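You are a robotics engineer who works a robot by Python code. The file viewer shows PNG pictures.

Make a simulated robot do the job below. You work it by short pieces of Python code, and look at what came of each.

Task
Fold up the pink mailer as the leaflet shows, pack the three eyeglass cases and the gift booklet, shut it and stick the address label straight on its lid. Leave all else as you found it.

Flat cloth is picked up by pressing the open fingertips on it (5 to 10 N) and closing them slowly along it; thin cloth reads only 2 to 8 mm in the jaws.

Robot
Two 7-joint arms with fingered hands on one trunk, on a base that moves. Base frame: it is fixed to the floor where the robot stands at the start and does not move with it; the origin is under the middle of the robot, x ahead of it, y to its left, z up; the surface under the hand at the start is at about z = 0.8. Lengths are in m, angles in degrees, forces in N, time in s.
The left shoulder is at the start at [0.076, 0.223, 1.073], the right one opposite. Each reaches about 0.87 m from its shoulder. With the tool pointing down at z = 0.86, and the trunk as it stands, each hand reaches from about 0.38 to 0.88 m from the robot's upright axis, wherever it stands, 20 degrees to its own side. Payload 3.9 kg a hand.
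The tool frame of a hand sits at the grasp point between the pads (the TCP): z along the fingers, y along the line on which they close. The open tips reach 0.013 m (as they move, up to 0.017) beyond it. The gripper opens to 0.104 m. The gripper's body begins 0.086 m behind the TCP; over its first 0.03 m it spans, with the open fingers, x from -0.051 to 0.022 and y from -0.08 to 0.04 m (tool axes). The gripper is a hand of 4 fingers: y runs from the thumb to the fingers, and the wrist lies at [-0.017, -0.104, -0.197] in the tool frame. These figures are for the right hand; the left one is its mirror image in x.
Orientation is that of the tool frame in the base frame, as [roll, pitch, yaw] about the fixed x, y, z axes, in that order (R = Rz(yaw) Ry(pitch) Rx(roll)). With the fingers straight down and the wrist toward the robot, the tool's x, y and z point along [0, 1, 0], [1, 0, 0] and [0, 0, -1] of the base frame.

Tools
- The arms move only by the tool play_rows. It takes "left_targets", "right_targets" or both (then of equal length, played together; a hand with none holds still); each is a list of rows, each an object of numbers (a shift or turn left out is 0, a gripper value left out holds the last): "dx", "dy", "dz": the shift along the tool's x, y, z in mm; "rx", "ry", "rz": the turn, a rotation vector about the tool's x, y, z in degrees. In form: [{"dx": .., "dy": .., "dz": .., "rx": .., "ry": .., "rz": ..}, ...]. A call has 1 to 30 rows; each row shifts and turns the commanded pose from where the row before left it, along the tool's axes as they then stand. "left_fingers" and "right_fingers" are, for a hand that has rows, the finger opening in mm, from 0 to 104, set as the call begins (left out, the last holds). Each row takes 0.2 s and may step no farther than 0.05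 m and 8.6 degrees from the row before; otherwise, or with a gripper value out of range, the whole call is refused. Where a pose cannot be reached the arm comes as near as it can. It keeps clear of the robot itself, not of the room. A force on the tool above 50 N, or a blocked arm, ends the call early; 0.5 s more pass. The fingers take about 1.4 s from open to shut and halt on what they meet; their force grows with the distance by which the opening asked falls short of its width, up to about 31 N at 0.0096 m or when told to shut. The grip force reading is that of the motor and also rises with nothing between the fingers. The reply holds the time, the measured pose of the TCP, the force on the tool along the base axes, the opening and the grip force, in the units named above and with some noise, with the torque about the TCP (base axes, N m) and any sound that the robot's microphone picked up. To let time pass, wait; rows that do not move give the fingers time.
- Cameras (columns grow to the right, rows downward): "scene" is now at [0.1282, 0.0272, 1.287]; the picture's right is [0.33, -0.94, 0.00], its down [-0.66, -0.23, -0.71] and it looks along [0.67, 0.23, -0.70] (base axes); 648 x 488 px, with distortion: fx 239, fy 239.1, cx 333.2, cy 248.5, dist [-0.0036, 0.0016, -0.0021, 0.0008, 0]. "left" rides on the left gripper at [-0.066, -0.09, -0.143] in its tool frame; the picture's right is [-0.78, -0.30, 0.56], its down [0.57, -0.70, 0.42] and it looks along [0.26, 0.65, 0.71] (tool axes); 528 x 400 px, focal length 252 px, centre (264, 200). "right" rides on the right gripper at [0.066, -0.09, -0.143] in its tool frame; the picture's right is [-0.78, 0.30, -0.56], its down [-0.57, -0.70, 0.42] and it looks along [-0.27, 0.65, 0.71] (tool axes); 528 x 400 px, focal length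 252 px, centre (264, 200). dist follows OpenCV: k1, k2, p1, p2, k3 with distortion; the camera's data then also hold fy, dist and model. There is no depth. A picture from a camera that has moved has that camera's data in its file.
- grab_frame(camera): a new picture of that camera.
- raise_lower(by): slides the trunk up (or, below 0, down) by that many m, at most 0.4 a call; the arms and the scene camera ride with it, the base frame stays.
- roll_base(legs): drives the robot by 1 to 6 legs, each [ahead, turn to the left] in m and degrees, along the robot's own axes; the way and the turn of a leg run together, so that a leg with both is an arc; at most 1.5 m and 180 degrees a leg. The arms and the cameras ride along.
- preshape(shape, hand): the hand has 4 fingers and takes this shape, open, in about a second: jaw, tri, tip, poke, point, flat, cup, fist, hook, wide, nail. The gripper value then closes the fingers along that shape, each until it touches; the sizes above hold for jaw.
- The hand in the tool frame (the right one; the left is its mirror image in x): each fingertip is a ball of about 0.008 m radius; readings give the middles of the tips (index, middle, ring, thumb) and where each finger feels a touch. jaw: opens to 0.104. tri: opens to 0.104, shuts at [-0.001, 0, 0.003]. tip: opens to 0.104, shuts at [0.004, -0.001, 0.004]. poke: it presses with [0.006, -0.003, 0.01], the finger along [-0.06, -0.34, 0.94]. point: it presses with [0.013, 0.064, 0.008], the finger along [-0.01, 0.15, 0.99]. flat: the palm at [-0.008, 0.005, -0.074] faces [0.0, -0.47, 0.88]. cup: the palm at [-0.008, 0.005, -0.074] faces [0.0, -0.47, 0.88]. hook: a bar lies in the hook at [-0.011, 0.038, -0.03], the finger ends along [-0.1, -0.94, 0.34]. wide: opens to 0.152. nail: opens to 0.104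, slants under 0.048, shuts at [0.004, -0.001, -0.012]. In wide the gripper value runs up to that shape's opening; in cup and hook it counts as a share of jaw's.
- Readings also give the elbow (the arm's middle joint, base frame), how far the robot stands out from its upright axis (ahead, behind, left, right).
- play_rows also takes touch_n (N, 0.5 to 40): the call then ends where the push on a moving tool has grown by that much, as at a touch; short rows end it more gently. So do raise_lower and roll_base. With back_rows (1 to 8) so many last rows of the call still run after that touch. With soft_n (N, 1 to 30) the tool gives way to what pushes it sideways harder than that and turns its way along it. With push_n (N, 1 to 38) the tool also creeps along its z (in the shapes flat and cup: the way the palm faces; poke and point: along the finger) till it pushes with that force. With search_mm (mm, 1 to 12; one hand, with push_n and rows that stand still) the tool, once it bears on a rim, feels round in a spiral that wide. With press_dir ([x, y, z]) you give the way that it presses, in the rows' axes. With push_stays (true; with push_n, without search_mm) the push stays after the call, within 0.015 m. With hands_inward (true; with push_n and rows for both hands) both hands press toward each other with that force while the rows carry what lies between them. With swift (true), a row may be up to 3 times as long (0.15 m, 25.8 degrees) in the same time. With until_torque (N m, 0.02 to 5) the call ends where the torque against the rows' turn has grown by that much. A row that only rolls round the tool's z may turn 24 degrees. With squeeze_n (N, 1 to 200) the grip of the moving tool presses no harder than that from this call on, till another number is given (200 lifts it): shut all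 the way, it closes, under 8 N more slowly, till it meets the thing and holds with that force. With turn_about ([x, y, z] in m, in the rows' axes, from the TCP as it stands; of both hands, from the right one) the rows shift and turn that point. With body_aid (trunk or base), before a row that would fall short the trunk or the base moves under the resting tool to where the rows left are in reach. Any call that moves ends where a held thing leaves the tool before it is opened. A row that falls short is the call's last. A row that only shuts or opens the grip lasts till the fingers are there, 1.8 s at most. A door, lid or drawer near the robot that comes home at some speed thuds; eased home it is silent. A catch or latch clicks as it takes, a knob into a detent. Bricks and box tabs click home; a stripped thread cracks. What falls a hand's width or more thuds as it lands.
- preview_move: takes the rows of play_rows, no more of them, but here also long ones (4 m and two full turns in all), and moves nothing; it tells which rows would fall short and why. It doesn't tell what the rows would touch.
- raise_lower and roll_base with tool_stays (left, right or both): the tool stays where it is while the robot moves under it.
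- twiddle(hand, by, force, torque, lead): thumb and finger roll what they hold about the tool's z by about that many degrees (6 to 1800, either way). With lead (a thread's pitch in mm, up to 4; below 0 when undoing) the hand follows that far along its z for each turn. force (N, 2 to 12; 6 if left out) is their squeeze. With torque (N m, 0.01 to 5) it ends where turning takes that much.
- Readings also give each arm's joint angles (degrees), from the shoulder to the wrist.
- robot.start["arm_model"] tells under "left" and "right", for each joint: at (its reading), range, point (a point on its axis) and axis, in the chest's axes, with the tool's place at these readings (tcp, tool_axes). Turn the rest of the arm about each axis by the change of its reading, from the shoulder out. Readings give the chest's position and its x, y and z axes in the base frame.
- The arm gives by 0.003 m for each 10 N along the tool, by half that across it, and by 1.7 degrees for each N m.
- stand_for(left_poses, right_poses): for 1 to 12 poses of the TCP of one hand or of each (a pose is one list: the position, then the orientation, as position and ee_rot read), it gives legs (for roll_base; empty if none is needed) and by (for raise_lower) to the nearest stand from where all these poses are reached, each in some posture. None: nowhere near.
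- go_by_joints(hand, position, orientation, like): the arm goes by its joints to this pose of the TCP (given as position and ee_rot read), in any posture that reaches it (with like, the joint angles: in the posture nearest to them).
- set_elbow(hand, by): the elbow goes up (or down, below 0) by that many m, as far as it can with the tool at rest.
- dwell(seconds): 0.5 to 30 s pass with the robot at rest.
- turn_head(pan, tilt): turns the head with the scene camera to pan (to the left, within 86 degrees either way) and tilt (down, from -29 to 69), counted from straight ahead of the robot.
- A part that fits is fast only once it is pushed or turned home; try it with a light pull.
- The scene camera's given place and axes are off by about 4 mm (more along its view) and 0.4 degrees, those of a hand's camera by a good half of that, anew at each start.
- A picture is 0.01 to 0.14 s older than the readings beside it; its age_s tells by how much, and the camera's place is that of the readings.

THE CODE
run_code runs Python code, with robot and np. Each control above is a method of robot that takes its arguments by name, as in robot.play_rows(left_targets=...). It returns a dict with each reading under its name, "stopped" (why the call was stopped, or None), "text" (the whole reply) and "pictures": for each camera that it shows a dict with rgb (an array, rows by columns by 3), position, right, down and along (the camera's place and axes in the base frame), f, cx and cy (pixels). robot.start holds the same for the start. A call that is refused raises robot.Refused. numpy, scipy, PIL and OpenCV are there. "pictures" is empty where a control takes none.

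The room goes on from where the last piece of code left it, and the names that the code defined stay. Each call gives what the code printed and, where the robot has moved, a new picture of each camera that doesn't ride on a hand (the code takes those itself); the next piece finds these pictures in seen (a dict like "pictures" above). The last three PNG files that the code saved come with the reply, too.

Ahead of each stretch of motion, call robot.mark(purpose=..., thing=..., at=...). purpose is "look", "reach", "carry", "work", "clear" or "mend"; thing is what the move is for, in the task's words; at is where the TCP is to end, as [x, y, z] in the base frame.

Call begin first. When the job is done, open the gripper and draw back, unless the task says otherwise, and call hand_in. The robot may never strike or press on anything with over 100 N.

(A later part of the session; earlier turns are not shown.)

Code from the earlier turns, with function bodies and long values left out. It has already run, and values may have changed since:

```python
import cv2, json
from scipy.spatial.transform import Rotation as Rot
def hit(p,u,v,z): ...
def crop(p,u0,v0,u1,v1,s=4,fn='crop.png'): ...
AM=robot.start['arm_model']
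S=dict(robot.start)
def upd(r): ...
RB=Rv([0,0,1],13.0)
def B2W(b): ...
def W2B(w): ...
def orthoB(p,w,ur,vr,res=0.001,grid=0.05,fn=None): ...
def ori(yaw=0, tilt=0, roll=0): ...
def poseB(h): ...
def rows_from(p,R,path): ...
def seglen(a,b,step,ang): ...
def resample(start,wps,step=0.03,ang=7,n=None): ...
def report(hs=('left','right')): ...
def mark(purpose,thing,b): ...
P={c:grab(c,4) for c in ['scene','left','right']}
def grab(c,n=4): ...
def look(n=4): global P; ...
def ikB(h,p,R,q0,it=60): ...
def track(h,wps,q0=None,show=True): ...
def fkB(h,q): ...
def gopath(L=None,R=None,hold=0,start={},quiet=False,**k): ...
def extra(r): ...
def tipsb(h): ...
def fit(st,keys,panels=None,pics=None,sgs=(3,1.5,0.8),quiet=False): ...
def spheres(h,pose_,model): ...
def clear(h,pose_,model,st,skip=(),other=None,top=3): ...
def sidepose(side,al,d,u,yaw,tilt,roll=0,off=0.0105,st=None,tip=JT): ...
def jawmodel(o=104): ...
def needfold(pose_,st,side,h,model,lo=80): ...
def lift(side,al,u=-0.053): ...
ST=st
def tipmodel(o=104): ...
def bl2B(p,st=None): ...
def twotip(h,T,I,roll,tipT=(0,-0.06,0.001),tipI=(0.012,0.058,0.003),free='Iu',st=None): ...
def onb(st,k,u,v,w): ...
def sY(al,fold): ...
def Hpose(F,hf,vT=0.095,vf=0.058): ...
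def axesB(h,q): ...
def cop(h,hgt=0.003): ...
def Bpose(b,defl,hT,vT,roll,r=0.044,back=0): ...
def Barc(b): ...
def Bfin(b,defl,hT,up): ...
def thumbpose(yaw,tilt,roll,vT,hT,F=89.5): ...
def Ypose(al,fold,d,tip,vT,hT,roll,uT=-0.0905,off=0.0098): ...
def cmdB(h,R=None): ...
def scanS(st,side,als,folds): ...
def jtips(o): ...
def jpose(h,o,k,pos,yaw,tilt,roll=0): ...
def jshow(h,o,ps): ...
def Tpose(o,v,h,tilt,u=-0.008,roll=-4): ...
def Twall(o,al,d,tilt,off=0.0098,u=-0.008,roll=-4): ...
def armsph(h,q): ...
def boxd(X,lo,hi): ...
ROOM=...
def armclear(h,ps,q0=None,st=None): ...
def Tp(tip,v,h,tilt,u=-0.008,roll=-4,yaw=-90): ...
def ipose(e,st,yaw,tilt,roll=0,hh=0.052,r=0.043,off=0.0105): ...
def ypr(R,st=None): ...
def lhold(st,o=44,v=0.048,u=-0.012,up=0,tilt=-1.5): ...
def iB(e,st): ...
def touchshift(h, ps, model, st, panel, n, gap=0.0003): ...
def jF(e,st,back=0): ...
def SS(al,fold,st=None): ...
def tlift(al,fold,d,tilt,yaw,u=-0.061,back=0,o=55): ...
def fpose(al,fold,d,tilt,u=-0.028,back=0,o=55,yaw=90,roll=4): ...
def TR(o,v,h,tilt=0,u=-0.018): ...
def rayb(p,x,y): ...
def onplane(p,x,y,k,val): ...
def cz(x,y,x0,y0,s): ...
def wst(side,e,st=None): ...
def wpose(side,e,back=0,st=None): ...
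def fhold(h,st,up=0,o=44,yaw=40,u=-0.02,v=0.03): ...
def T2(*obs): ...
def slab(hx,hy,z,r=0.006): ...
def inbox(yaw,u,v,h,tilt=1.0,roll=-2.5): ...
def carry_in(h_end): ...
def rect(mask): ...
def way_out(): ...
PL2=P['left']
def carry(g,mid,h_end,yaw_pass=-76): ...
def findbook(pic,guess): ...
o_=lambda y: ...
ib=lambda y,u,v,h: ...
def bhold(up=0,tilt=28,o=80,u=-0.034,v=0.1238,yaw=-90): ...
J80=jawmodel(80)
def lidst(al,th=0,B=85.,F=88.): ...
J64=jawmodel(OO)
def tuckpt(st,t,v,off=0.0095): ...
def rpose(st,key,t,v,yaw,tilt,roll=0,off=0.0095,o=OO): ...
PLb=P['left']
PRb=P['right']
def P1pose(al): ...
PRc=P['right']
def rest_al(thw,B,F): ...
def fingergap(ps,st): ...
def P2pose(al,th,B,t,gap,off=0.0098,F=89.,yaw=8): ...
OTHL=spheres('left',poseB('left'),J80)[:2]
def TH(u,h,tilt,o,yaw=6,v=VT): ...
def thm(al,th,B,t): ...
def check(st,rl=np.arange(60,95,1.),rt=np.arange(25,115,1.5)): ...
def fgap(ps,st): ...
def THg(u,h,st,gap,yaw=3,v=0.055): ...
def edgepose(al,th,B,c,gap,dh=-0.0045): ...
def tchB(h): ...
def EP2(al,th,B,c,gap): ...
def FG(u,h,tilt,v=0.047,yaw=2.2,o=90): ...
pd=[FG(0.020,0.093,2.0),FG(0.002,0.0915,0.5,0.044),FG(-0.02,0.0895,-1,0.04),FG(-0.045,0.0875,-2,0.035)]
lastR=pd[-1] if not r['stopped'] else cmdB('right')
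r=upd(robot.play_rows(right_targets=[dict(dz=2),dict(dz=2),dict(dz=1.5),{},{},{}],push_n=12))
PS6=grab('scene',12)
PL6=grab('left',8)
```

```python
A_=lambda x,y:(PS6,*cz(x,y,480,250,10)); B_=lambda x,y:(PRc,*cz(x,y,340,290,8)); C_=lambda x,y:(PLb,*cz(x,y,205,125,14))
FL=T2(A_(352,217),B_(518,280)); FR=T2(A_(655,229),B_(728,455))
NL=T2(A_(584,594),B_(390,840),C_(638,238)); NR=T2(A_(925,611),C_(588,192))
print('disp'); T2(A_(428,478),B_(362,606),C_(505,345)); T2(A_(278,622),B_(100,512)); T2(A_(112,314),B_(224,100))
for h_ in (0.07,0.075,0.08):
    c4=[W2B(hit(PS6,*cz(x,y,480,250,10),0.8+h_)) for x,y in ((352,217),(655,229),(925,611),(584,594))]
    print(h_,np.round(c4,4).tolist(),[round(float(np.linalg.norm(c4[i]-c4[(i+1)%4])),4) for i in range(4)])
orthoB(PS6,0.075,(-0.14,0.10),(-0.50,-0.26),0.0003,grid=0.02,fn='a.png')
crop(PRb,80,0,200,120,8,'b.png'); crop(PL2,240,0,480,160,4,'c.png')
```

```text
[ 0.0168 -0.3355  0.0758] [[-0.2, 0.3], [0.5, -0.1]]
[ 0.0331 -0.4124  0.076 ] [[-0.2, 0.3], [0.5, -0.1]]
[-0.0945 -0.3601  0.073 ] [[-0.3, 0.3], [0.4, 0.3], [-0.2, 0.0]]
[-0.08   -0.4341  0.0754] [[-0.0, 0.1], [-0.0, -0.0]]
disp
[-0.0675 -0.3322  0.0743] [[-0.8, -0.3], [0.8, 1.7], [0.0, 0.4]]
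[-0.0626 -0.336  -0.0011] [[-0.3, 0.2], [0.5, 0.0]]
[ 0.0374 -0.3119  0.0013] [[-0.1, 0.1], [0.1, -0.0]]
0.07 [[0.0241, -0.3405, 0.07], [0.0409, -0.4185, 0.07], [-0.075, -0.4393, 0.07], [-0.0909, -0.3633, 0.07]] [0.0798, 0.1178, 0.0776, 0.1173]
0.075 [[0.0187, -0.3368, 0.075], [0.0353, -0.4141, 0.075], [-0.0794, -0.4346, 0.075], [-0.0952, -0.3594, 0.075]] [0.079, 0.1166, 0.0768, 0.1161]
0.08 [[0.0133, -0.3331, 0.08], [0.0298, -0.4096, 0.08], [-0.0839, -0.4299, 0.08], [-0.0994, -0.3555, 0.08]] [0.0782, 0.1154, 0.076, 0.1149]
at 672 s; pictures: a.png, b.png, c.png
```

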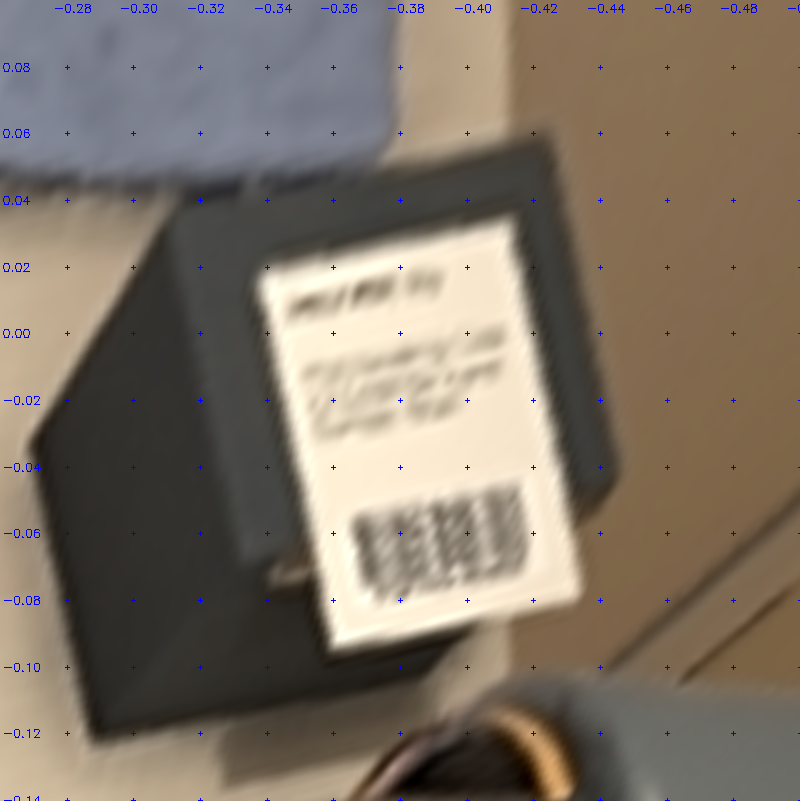

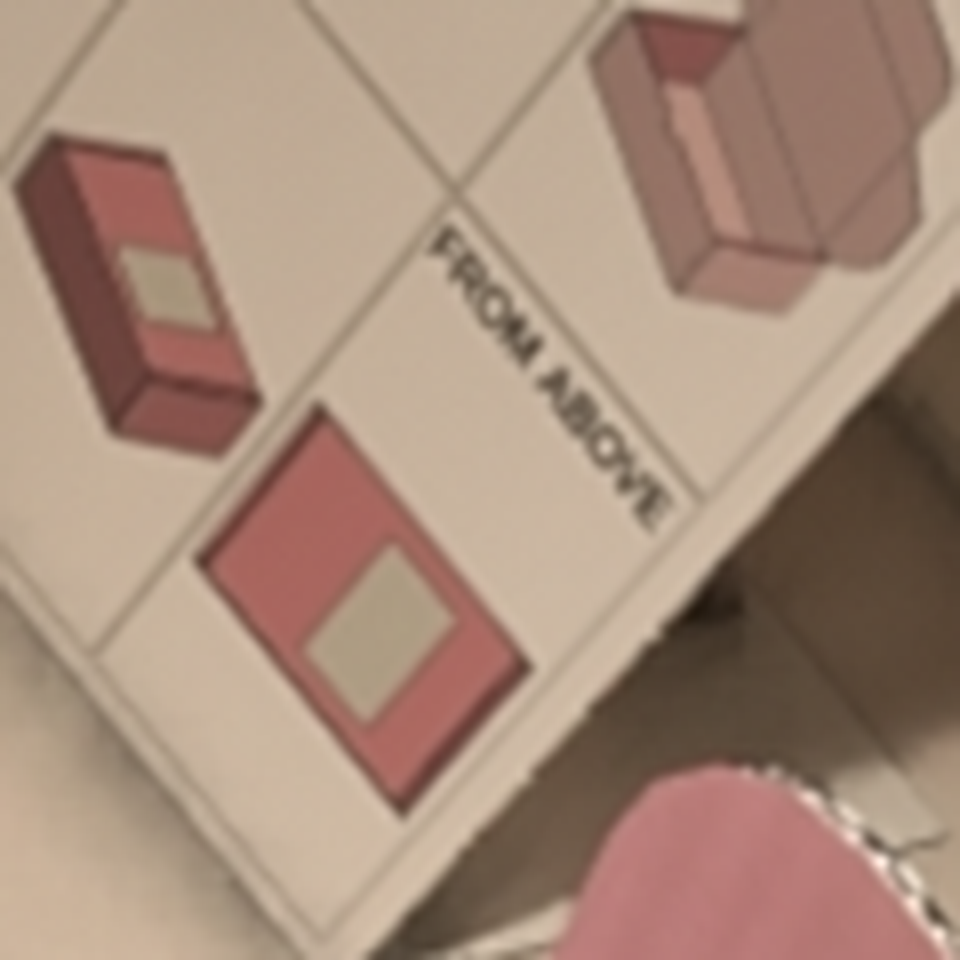

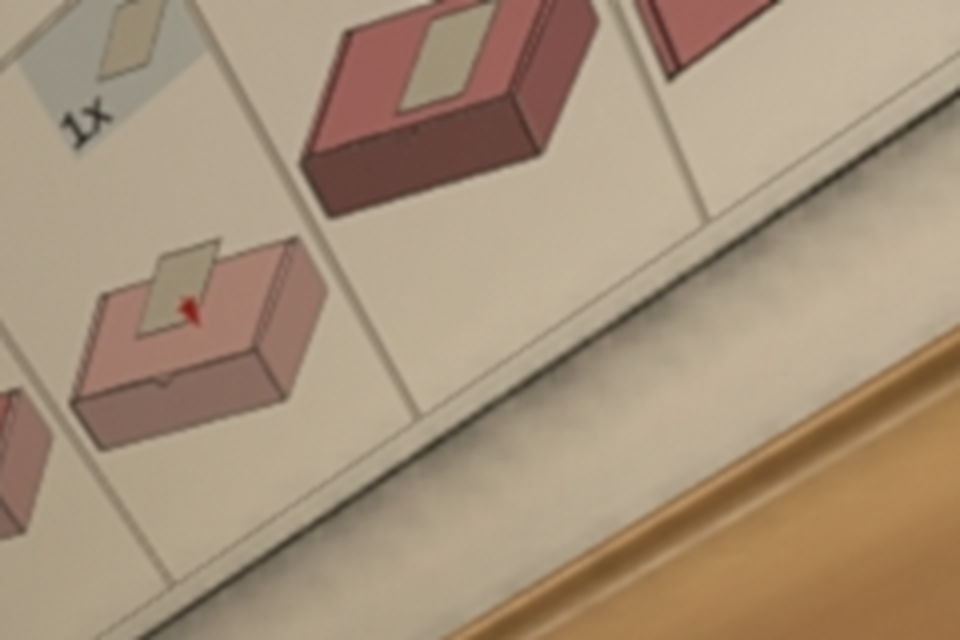

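```python
Hm=cv2.getPerspectiveTransform(np.float32([(318,402),(532,667),(402,818),(195,562)]),np.float32([(0.0815,0.125),(0.0815,-0.125),(-0.0815,-0.125),(-0.0815,0.125)]))
lc=cv2.perspectiveTransform(np.float32([[(397,540),(457,620),(366,728),(303,650)]]),Hm)[0]; print(lc,lc.mean(0))
LY=11.6; dl=np.array([np.cos(np.radians(LY)),np.sin(np.radians(LY)),0]); Lnear=np.array([-0.0873,-0.397,0.0755])
TLT=72; Rpk=ori(LY,TLT,0)
pick=(Lnear+0.0145*dl-Rpk@np.array([-0.001,0,0.003]),Rpk)
prepick=(pick[0]-0.04*dl,Rpk)
Rpl=ori(ST['yaw'],TLT,0); place=(bl2B((-0.043,-0.025,0.108))-Rpl@np.array([-0.001,0,0.003]),Rpl)
c_=cmdB('right'); print(c_[0])
WRk=[(np.array([-0.18,0.025,0.112]),ori(7,0,0)),(np.array([-0.125,-0.09,0.122]),ori(8,14,0)),(np.array([-0.095,-0.20,0.108]),ori(9,36,0)),(np.array([-0.125,-0.29,0.088]),ori(10,58,0)),(prepick[0]+[0,0.045,0.002],ori(11,69,0)),prepick]
q=track('right',WRk+[pick]); print(armclear('right',pick,q))
J30=jawmodel(30)
print('pick',clear('right',pick,J30,lidst(0,90,88),top=3))
cw=[(pick[0]+[-0.005,0,0.06],Rpk),(np.array([-0.10,-0.25,0.145]),ori(9,72,0)),(np.array([-0.12,-0.1,0.14]),ori(6,72,0)),place]
q=track('right',cw,q); print(armclear('right',place,q))
print('place',clear('right',place,jawmodel(0),lidst(0,90,88),top=5))
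rows=rows_from(*poseB('right'),resample(poseB('right'),WRk+[pick]+cw,0.07,12)); print(len(rows)); print(robot.preview_move(right_targets=rows)['text'])
```

```text
[[ 0.06113536  0.01381775]
 [ 0.05822369 -0.0593394 ]
 [-0.05703358 -0.0588999 ]
 [-0.05699492  0.01686217]] [ 0.00133264 -0.02188984]
[-0.18476079  0.03099034  0.07624826]
[-0.18   0.025  0.112] [72, 43, -82, 129, 37, -85, 94] marg 14 err 0.0 0.0 elbow [-0.32 -0.35  0.32] wrist [-0.28 -0.    0.31]
[-0.125 -0.09   0.122] [55, 64, -74, 134, 16, -69, 84] marg 9 err 0.0 0.0 elbow [-0.41 -0.45  0.3 ] wrist [-0.27 -0.13  0.29]
[-0.095 -0.2    0.108] [22, 76, -56, 125, -28, -40, 101] marg 19 err 0.0 0.0 elbow [-0.52 -0.49  0.28] wrist [-0.29 -0.25  0.21]
[-0.125 -0.29   0.088] [2, 81, -44, 109, -90, -43, 159] marg 13 err 0.0 0.0 elbow [-0.58 -0.5   0.29] wrist [-0.34 -0.35  0.1 ]
[-0.115 -0.357  0.078] [25, 84, -75, 93, -95, -66, 169] marg 3 err 0.005 8.2 elbow [-0.53 -0.5   0.31] wrist [-0.33 -0.42  0.05]
[-0.115 -0.402  0.076] [35, 84, -88, 85, -95, -74, 169] marg 3 err 0.011 16.6 elbow [-0.52 -0.5   0.32] wrist [-0.33 -0.46  0.04]
[-0.076 -0.394  0.076] [40, 80, -90, 79, -93, -71, 169] marg 3 err 0.011 17.2 elbow [-0.49 -0.49  0.31] wrist [-0.29 -0.45  0.04]
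([('table', 41), ('disp', 141), ('tray', 682)], array([ 39.66292007,  79.53734373, -89.73466814,  79.4742228 ,
       -93.33967724, -71.14856919, 169.        ]))
pick [('wrist-table', 25), ('cam-table', 35), ('palm-table', 43)]
[-0.081 -0.394  0.136] [40, 89, -85, 90, -93, -66, 169] marg 3 err 0.011 16.3 elbow [-0.52 -0.5   0.35] wrist [-0.29 -0.45  0.1 ]
[-0.1   -0.25   0.145] [25, 79, -67, 109, -84, -62, 154] marg 18 err 0.0 0.0 elbow [-0.52 -0.5   0.29] wrist [-0.31 -0.3   0.11]
[-0.12 -0.1   0.14] [18, 51, -62, 111, -83, -61, 121] marg 32 err 0.0 0.0 elbow [-0.51 -0.43  0.17] wrist [-0.34 -0.14  0.1 ]
[-0.126 -0.031  0.109] [16, 35, -64, 102, -89, -62, 116] marg 41 err 0.0 0.0 elbow [-0.5  -0.37  0.12] wrist [-0.34 -0.07  0.07]
([('table', 68), ('disp', 262), ('tray', 348)], array([ 15.23881951,  34.91660585, -62.64777732, 102.05686152,
       -90.16340442, -61.11093393, 116.21075778]))
place [('thumb-F', 10), ('thumb-tuck', 13), ('thumb-lid', 13), ('ttip-lid', 15), ('ttip-tuck', 27)]
15
right hand would fall short: row 14 (row 14: the arm would meet the robot's body; short by 0.041 m and 1.0 degrees; another posture of the arm reaches the last pose; with body_aid the robot looks for a place from which the rows are in reach)
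right fingertips at the last pose, as now bent (base frame): [[0.572, 0.091, 0.949], [0.579, 0.069, 0.948], [0.584, 0.047, 0.95], [0.541, 0.069, 0.848]]
at 672 s; pictures: scene
```

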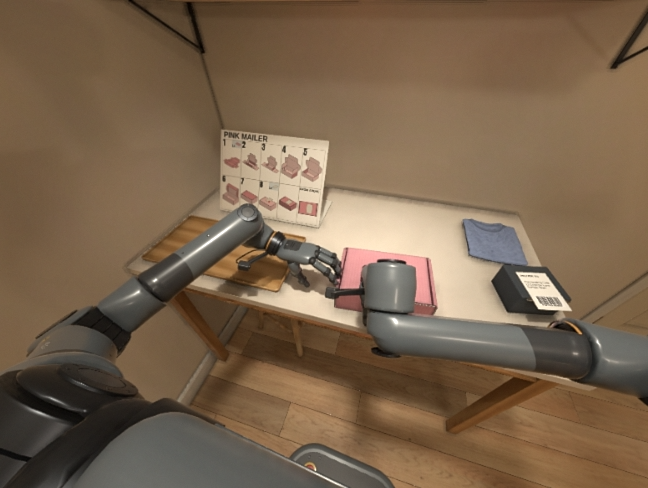

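```python
rng=np.random.default_rng(0); rg=np.array(AM['right']['range'])
def sols(ps,back=0,dz=0,n=60):
    out=[]
    for i in range(n):
        q0=rng.uniform(rg[:,0],rg[:,1]); q0[3]=90
        q,ep,er,pts=ikB('right',ps[0]+[back,-0.07*back,-dz],ps[1],q0,it=80)
        if ep<0.001 and er<0.5:
            m=np.minimum(q-rg[:,0],rg[:,1]-q).min()
            if m>8 and q[0]<100 and q[1]<100: out.append((np.round(q).astype(int).tolist(),int(m),np.round(pts[3],2).tolist()))
    return sorted(out,key=lambda a:(a[0][5]>0,a[2][2]))
for nm_,ps in (('pick',pick),('place',place)):
    for back in (0,0.1):
        print(nm_,back); ss=sols(ps,back)
        for s_ in ss[::max(1,len(ss)//7)]: print('   ',s_)
def W6(ps):
    p=B2W(ps[0]); return [float(x) for x in p]+[float(x) for x in Rot.from_matrix(RB@ps[1]).as_euler('xyz',degrees=True)]
print(robot.stand_for(right_poses=[W6(prepick),W6(pick),W6(cw[1]),W6(cw[2]),W6(place)])['text'])
```

```text
pick 0
    ([-2, 3, 34, 100, 109, -48, -93], 25, [-0.57, -0.25, 0.06])
    ([0, 1, 36, 100, 107, -50, -92], 23, [-0.57, -0.24, 0.06])
    ([0, 0, 37, 100, 106, -51, -92], 23, [-0.57, -0.24, 0.06])
    ([1, 2, 28, 80, -56, 51, 62], 25, [-0.56, -0.25, 0.06])
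    ([17, -13, 58, 79, -84, 69, 68], 10, [-0.49, -0.18, 0.08])
    ([-10, 35, -8, 91, 14, 33, 20], 52, [-0.62, -0.38, 0.11])
    ([2, 70, -40, 100, 73, 50, -13], 43, [-0.58, -0.49, 0.24])
    ([23, 80, -68, 102, 87, 64, -16], 42, [-0.53, -0.5, 0.29])
pick 0.1
    ([19, 4, 41, 80, 101, -51, -97], 26, [-0.47, -0.26, 0.09])
    ([15, 9, 34, 79, 109, -47, -99], 31, [-0.49, -0.28, 0.09])
    ([51, -10, 92, 79, 62, -81, -103], 13, [-0.36, -0.18, 0.17])
    ([13, 18, 9, 62, -26, 41, 44], 40, [-0.5, -0.32, 0.09])
    ([22, 3, 39, 57, -65, 54, 57], 26, [-0.45, -0.25, 0.1])
    ([11, 35, -15, 71, 18, 35, 21], 58, [-0.52, -0.38, 0.12])
    ([18, 56, -42, 79, 64, 43, -3], 65, [-0.5, -0.45, 0.19])
    ([36, 66, -72, 81, 86, 57, -8], 58, [-0.46, -0.47, 0.26])
place 0
    ([6, 29, -53, 102, -99, -52, 117], 42, [-0.55, -0.34, 0.09])
    ([9, 31, -56, 102, -96, -55, 117], 42, [-0.53, -0.35, 0.1])
    ([12, 33, -59, 102, -94, -57, 116], 42, [-0.52, -0.36, 0.11])
    ([28, 40, -76, 103, -80, -72, 117], 41, [-0.46, -0.38, 0.15])
    ([-16, 8, -39, 122, 74, 25, -85], 21, [-0.65, -0.24, 0.07])
    ([-25, -6, -38, 118, 41, 15, -62], 16, [-0.68, -0.16, 0.08])
    ([1, 27, -50, 124, 93, 46, -89], 20, [-0.57, -0.33, 0.09])
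    ([16, 37, -61, 124, 102, 63, -86], 20, [-0.51, -0.38, 0.12])
    ([22, 40, -67, 124, 105, 68, -85], 20, [-0.48, -0.39, 0.14])
place 0.1
    ([18, 24, -47, 86, -98, -45, 124], 46, [-0.48, -0.32, 0.1])
    ([21, 26, -51, 86, -94, -49, 124], 48, [-0.47, -0.33, 0.11])
    ([21, 26, -51, 86, -94, -49, 124], 48, [-0.47, -0.33, 0.11])
    ([19, 25, -50, 86, -96, -47, 124], 47, [-0.47, -0.32, 0.11])
    ([24, 29, -56, 86, -89, -53, 124], 48, [-0.46, -0.34, 0.12])
    ([34, 35, -70, 87, -78, -63, 125], 46, [-0.42, -0.36, 0.16])
    ([1, 4, -31, 107, 83, 22, -86], 27, [-0.56, -0.23, 0.06])
    ([7, 15, -37, 108, 93, 33, -86], 36, [-0.53, -0.28, 0.07])
    ([26, 33, -56, 108, 109, 56, -81], 35, [-0.45, -0.35, 0.13])
    ([35, 37, -65, 108, 114, 65, -77], 35, [-0.42, -0.37, 0.17])
legs: []
by: 0.0
at 672 s; pictures: scene
```

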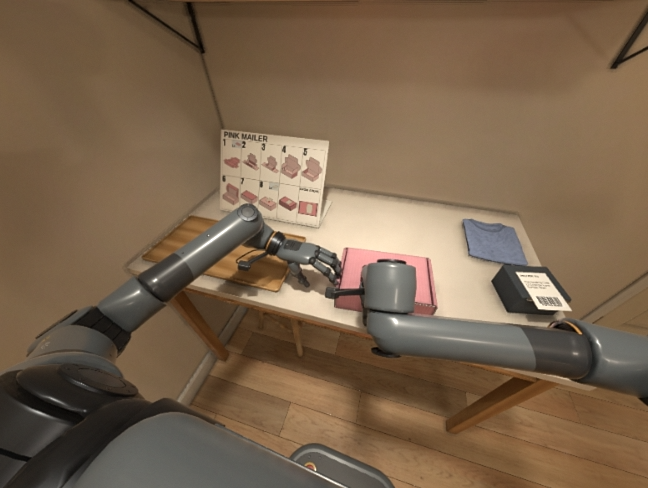

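```python
upR=(np.array([-0.175,0.02,0.125]),ori(7,2,0))
qA=ikB('right',*upR,np.array(S['right_joint angles'],float))[0]
pp0=(prepick[0]+[-0.012,0.0,0.012],prepick[1])
qB,ep,er,_=ikB('right',*pp0,np.array([2,70,-40,100,73,50,-13.])); print(np.round(qA),np.round(qB),ep,er)
JP=[]
for f in np.linspace(0,1,13):
    q=qA+(qB-qA)*f; out=fkB('right',q); ps=(out[0],out[1]); JP.append(ps)
    X,r_,_=spheres('right',ps,J64)
    print(round(f,2),np.round(ps[0],3),np.round(ps[1][:,2],2),clear('right',ps,J64,lidst(0,90,88),other=OTHL,top=2),int(1000*(boxd(X,*ROOM['disp'])-r_).min()))
```

```text
[ 72.  44. -81. 130.  36. -85.  94.] [ -9.  77. -35. 109.  75.  55. -14.] 4.47545209131181e-16 3.9930424446065355e-14
0.0 [-0.175  0.02   0.125] [ 0.03  0.   -1.  ] [('itip-lid', 38), ('mtip-lid', 38)] 294
0.08 [-0.177  0.026  0.102] [-0.08  0.11 -0.99] [('mtip-lid', 10), ('rtip-lid', 11)] 299
0.17 [-0.176  0.028  0.086] [-0.16  0.22 -0.96] [('rtip-lid', -9), ('mtip-lid', -8)] 281
0.25 [-0.17   0.024  0.076] [-0.19  0.34 -0.92] [('itip-lid', -9), ('middle-lid', -8)] 246
0.33 [-0.161  0.013  0.07 ] [-0.17  0.46 -0.87] [('ring-lid', -9), ('itip-lid', -9)] 200
0.42 [-0.147 -0.007  0.067] [-0.11  0.57 -0.82] [('ring-lid', -10), ('middle-lid', -9)] 155
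0.5 [-0.131 -0.038  0.065] [-0.01  0.65 -0.76] [('middle-lid', -7), ('ring-lid', -7)] 117
0.58 [-0.116 -0.079  0.064] [ 0.14  0.71 -0.69] [('thumb-F', -12), ('mtip-lid', -9)] 90
0.67 [-0.103 -0.13   0.064] [ 0.31  0.71 -0.63] [('ttip-sR', -5), ('mtip-bR', -4)] 61
0.75 [-0.096 -0.19   0.065] [ 0.49  0.66 -0.56] [('ttip-table', 27), ('thumb-table', 32)] 30
0.83 [-0.097 -0.257  0.069] [ 0.67  0.55 -0.49] [('ttip-table', 26), ('thumb-table', 31)] 18
0.92 [-0.107 -0.329  0.076] [ 0.82  0.39 -0.41] [('ttip-table', 31), ('thumb-table', 35)] 14
1.0 [-0.127 -0.402  0.088] [ 0.93  0.19 -0.31] [('ttip-table', 41), ('thumb-table', 45)] 29
at 672 s; pictures: none, as the robot has not moved
```

```python
def viapath(n=8,hmid=0.125):
    out=[]; q=qA.copy()
    for f in np.linspace(0,1,n+1)[1:]:
        qq=qA+(qB-qA)*f; R=fkB('right',qq)[1]
        pos=np.array([np.interp(f,[0,0.3,0.7,1],[-0.175,-0.13,-0.12,pp0[0][0]]),np.interp(f,[0,0.25,1],[0.02,-0.08,pp0[0][1]]),np.interp(f,[0,0.5,1],[0.125,hmid,pp0[0][2]])])
        out.append((pos,R))
    return out
cands={'via':[upR]+viapath(),
 'late':[upR,(np.array([-0.12,-0.12,0.125]),ori(10,4,0)),(np.array([-0.10,-0.27,0.135]),ori(25,15,0)),(np.array([-0.115,-0.37,0.125]),ori(25,40,0)),pp0],
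 'late2':[upR,(np.array([-0.12,-0.12,0.125]),ori(15,4,8)),(np.array([-0.10,-0.25,0.135]),ori(30,15,15)),(np.array([-0.115,-0.35,0.125]),ori(30,42,10)),pp0]}
for k_,wpp in cands.items():
    s0_=poseB('right')
    rows=rows_from(*s0_,wpp+[prepick,pick]+cw)
    print(k_,len(rows),robot.preview_move(right_targets=rows)['text'].split('\n')[0][:260])
    q=np.array(S['right_joint angles'],float); qs=[]
    for ps in resample(s0_,wpp,0.02,4): q=ikB('right',*ps,q)[0]; qs.append(np.round(q).astype(int).tolist())
    print(qs[::5],qs[-1])
```

```text
via 15 every row is in reach
[[70, 42, -82, 129, 34, -85, 93], [62, 58, -69, 131, 49, -65, 73], [41, 70, -48, 125, 76, -45, 38], [9, 56, -11, 118, 95, -49, 0], [-3, 29, 12, 115, 93, -58, -24], [-8, 16, 23, 114, 96, -55, -46], [-10, 8, 30, 112, 104, -51, -69]] [-9, 1, 36, 108, 111, -51, -89]
late 11 every row is in reach
[[70, 42, -82, 129, 34, -85, 93], [65, 57, -76, 133, 35, -77, 84], [48, 70, -60, 133, 36, -64, 66], [28, 86, -42, 130, 46, -38, 45], [-4, 92, -22, 121, 23, -3, 56], [-20, 65, -6, 109, 4, 14, 52], [-19, 36, 1, 101, -7, 28, 42]] [-18, 27, 3, 96, -7, 35, 37]
late2 11 every row is in reach
[[70, 42, -82, 129, 34, -85, 93], [59, 59, -71, 133, 35, -72, 80], [40, 73, -51, 131, 46, -52, 57], [24, 84, -33, 123, 84, -32, 15], [-8, 60, 5, 119, 91, -36, -18], [-9, 22, 24, 117, 88, -50, -47], [-11, 7, 31, 112, 103, -48, -77]] [-9, 1, 36, 108, 111, -51, -89]
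at 672 s; pictures: scene
```

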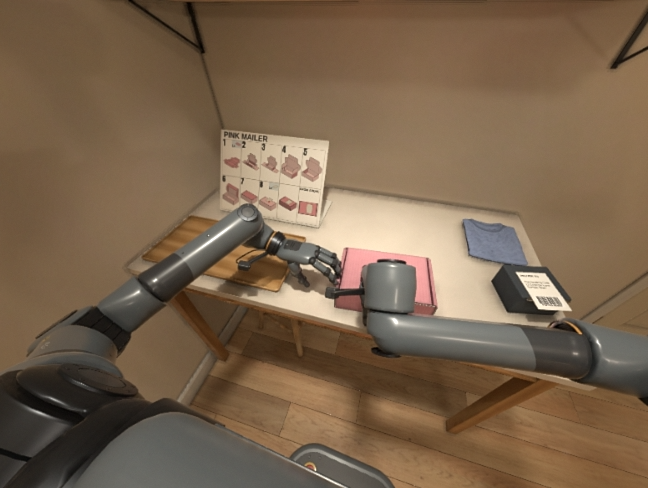

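```python
c_=cmdB('right',lastR[1])
mark('clear','pink mailer lid',upR[0])
r=gopath(R=[(c_[0]+[0,0,0.008],c_[1]),(c_[0]+[0.002,-0.002,0.022],c_[1]),((c_[0]+upR[0])/2+[0,0,0.012],upR[1]),upR],start={'right':c_}); lastR=upR
r=upd(robot.preshape(shape='tri',hand='right')); extra(r); print(S['right_fingertips'])
look(4)
s1=lidst(-1.5,90,87,90); s1=fit(s1,['x','y','yaw','F'],['F','sL','sR','bR','bL']); s1=fit(s1,['B','lid'],['lid']); print('alpha',180-s1['B']-s1['lid'])
crop(P['left'],200,90,360,250,6,'b.png'); crop(P['right'],60,100,480,400,2,'c.png'); crop(P['scene'],300,210,480,350,5,'a.png')
```

```text
> left_still pressing with: 27
  > left_touch: [-, [0.0152, 0.0488, 0.0127], -, -]
right B [-0.1759  0.0199  0.1261] z [ 0.03  0.01 -1.  ] F [ 0.1 -0.5 -0.5] w 0.0903 gf 0.0 q [66, 42, -76, 130, 33, -89, 89]
  > left_still pressing with: 27
  > left_touch: [-, [0.0146, 0.0492, 0.0134], -, -]
[[0.012, 0.0557, 0.004], [-0.0107, 0.0592, 0.0042], [-0.0296, -0.007, -0.05], [0.0001, -0.0597, 0.0009]]
{'x': -0.0818, 'y': -0.001, 'yaw': 4.9, 'F': 89.5} score 315.3
{'B': 91.2, 'lid': 87.3} score 143.1
alpha 1.4948552852355164
at 674 s; pictures: scene, b.png, c.png, a.png
```

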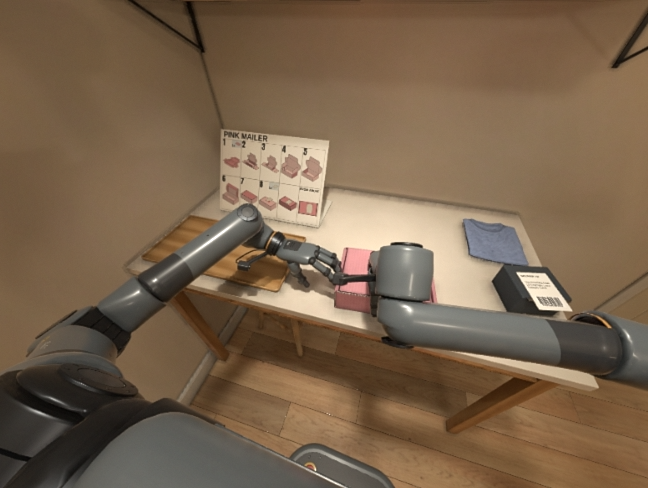

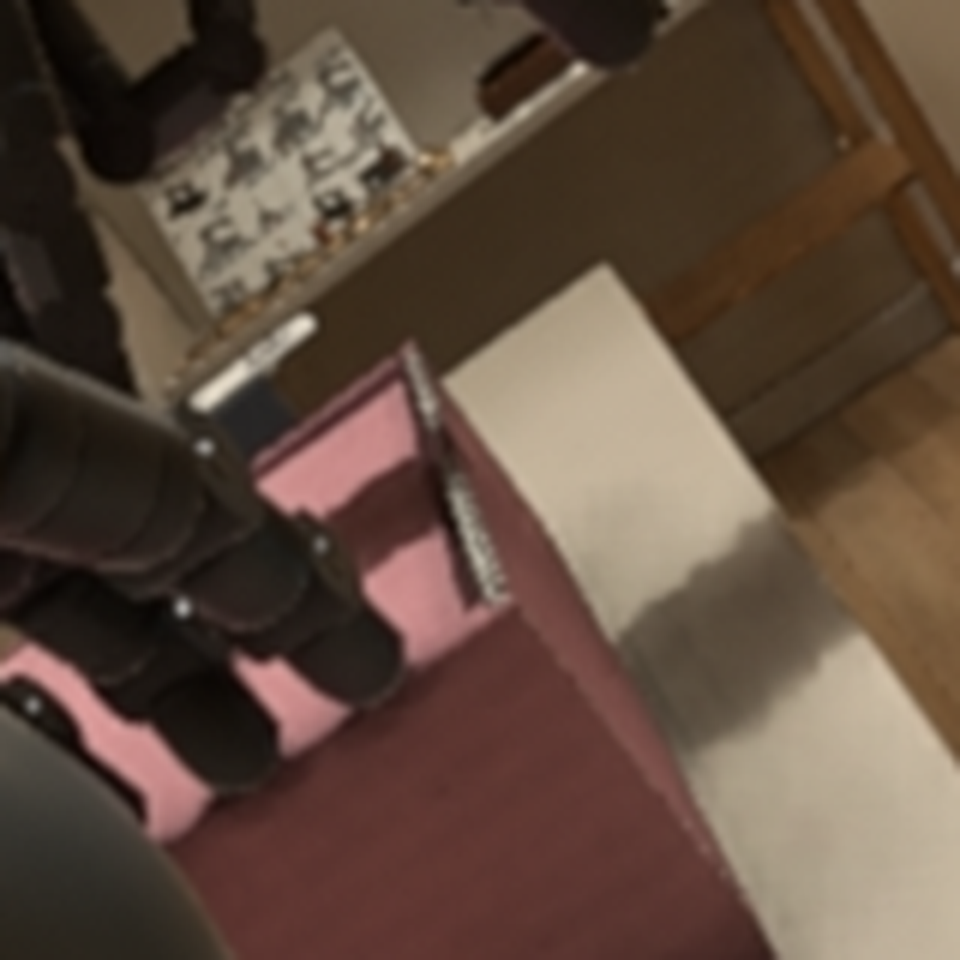

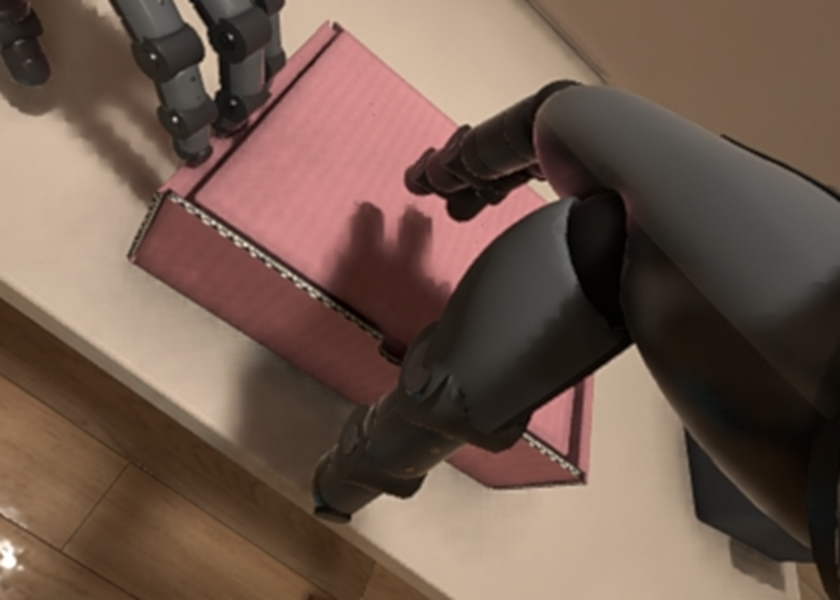

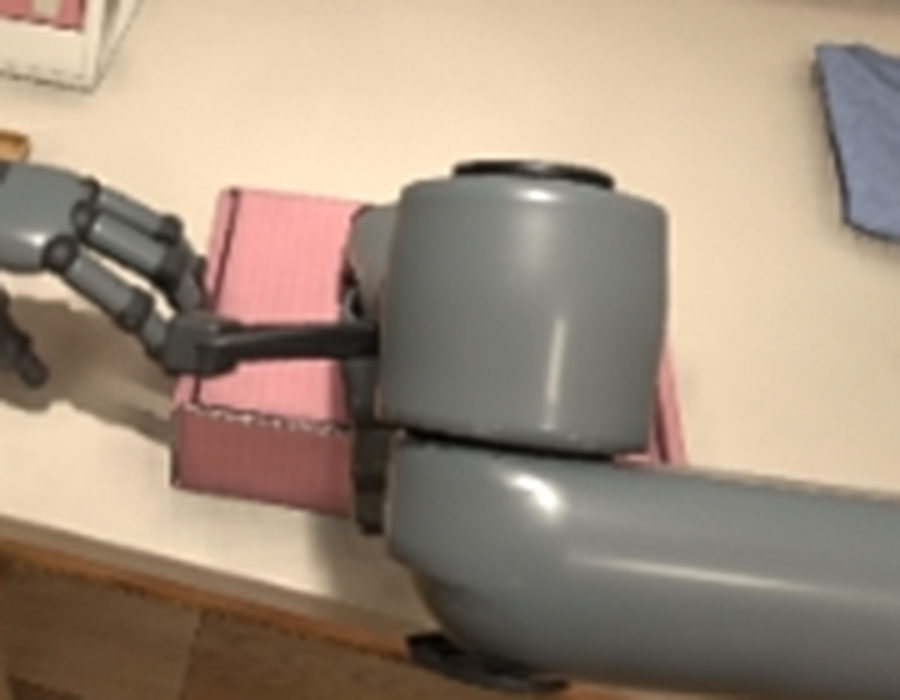

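```python
ST.update(x=-0.082,y=-0.0015,yaw=5.0); STC=lidst(-1.5,90,87.5,89)
cL=cmdB('left',bhold()[1]); RL0=ori(-90,28,-4); cL=(cL[0],RL0)
hovL=(bl2B((0.03,0.115,0.135)),ori(ST['yaw']-78,4,0))
WLh=[(cL[0]+[0,0.001,0.02],RL0),(cL[0]+[0.01,0,0.055],ori(-86,21,-3)),hovL]
Wr=cands['late'][1:-1]
n=16
pL=resample(cL,WLh,n=n); pR=resample(lastR,Wr,n=n)
print(max(seglen(a,b,0.05,8.6) for a,b in zip([lastR]+pR,pR)))
J36=jawmodel(36)
for a,b in zip(pL,pR):
    X,r_,_=spheres('right',b,J36); print(clear('left',a,J80,STC,top=1),clear('right',b,J64,STC,other=spheres('left',a,J80)[:2],top=1),int(1000*(boxd(X,*ROOM['disp'])-r_).min()))
mark('reach','address label',pick[0])
r=gopath(L=pL,R=pR,start={'left':cL,'right':lastR},right_fingers=32); lastR=Wr[-1]; last=hovL
print(S['right_fingertips'])
look(4); PR7=P['right']; PS7=P['scene']; PL7=P['left']
crop(P['right'],0,0,528,400,2,'c.png'); crop(P['left'],0,0,528,400,2,'b.png')
```

```text
0.6939232531786854
[('mtip-bL', -9)] [('mtip-lid', 41)] 271
[('mtip-bL', -1)] [('mtip-lid', 42)] 247
[('mtip-bL', 7)] [('mtip-lid', 42)] 223
[('mtip-bL', 15)] [('ttip-F', 41)] 200
[('mtip-bL', 22)] [('ttip-F', 38)] 177
[('mtip-iL', 30)] [('ttip-F', 36)] 154
[('mtip-iL', 33)] [('ttip-sR', 42)] 133
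[('mtip-iL', 35)] [('itip-bR', 51)] 112
[('mtip-iL', 38)] [('itip-bR', 67)] 92
[('mtip-lid', 40)] [('itip-bR', 86)] 76
[('mtip-lid', 42)] [('itip-bR', 107)] 62
[('mtip-lid', 44)] [('ttip-table', 113)] 48
[('mtip-lid', 45)] [('ttip-table', 107)] 41
[('mtip-lid', 47)] [('ttip-table', 101)] 38
[('mtip-lid', 49)] [('ttip-table', 95)] 36
[('mtip-lid', 51)] [('ttip-table', 90)] 34
left B [-0.0639  0.122   0.1335] z [ 0.02 -0.07 -1.  ] F [ 0.3 -0.7 -0.5] w 0.079 gf 0.0 q [39, 60, -31, 110, 90, -66, -25]
right B [-0.1158 -0.371   0.1254] z [ 0.58  0.27 -0.77] F [ 0.6  0.1 -0.1] w 0.0328 gf 0.0 q [-19, 74, -7, 108, -6, 14, 69]
[[0.009, 0.0237, 0.0044], [-0.0105, 0.0244, 0.0043], [-0.0297, -0.0074, -0.0528], [0.0, -0.0242, 0.0029]]
at 678 s; pictures: scene, c.png, b.png
```

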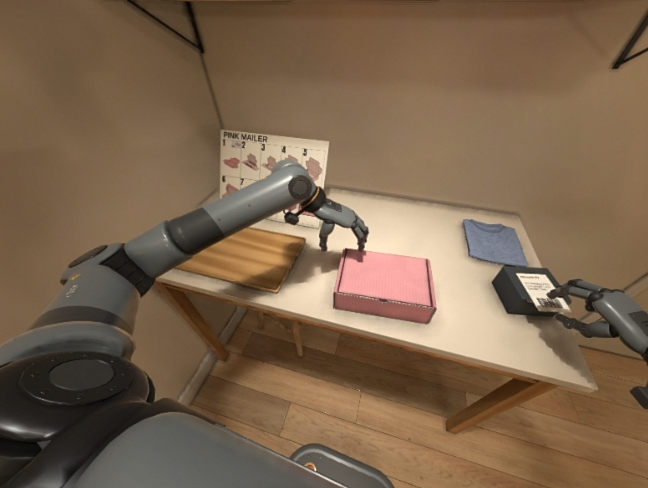

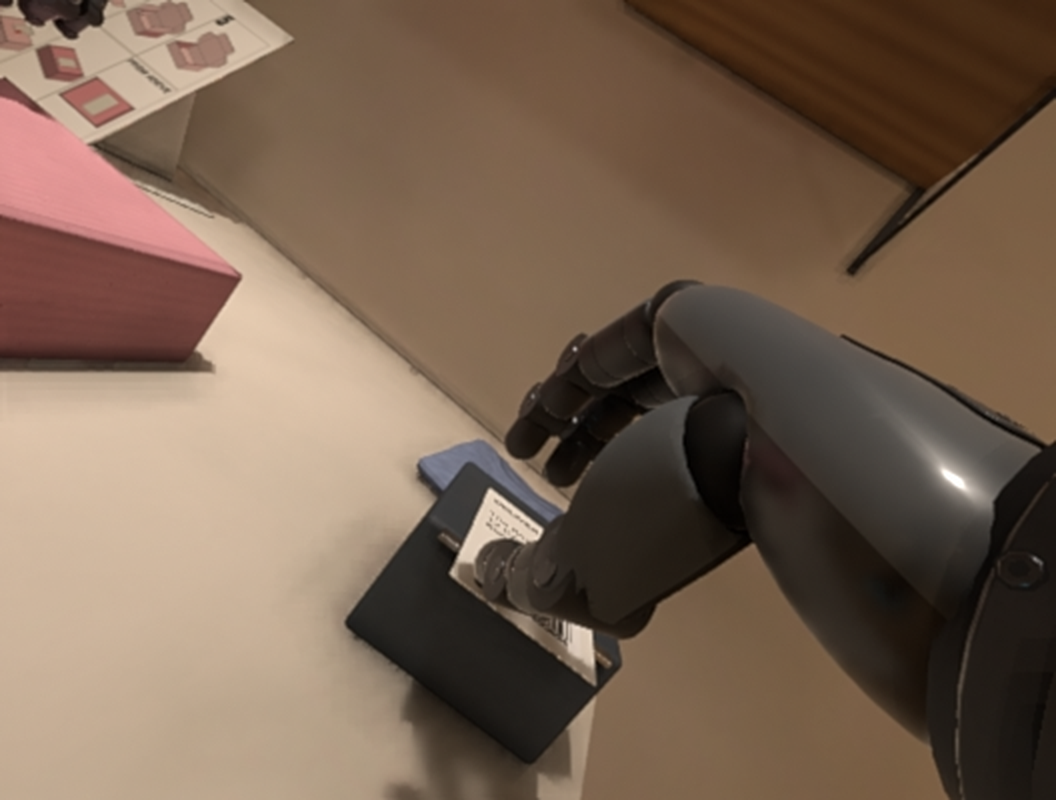

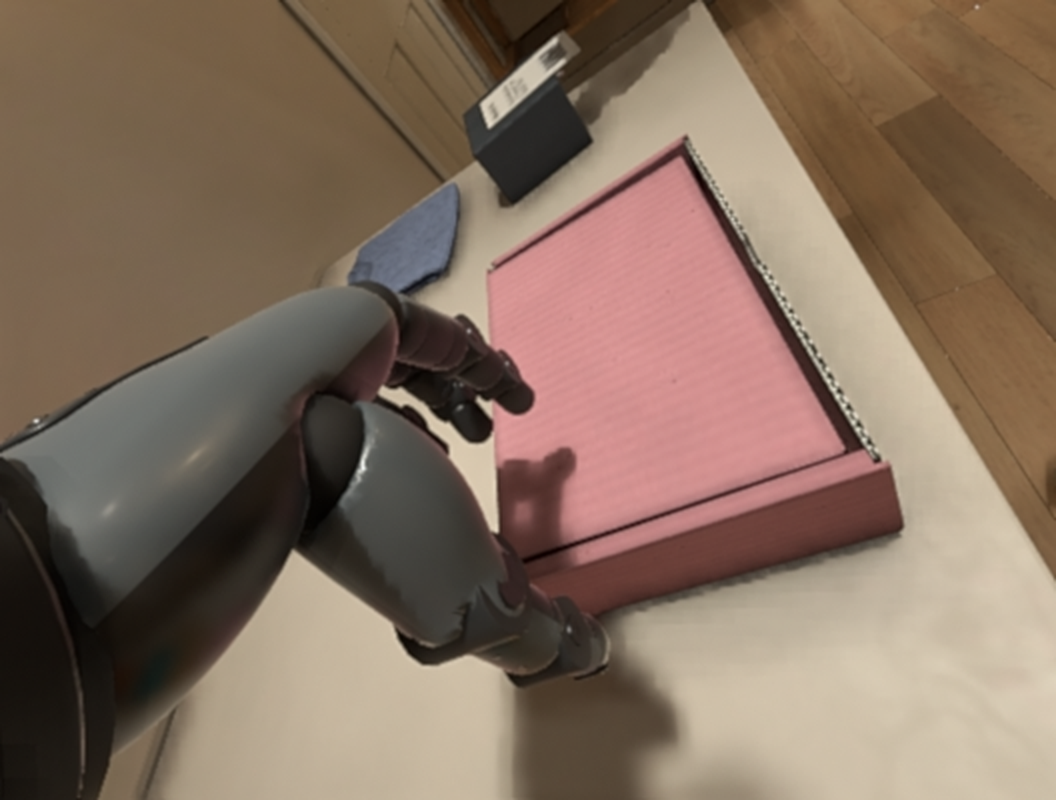

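```python
crop(PR7,200,225,330,355,8,'a.png'); crop(PL7,220,5,310,85,12,'b.png'); crop(PS7,480,250,590,330,10,'c.png')
```

```text
at 678 s; pictures: a.png, b.png, c.png
```

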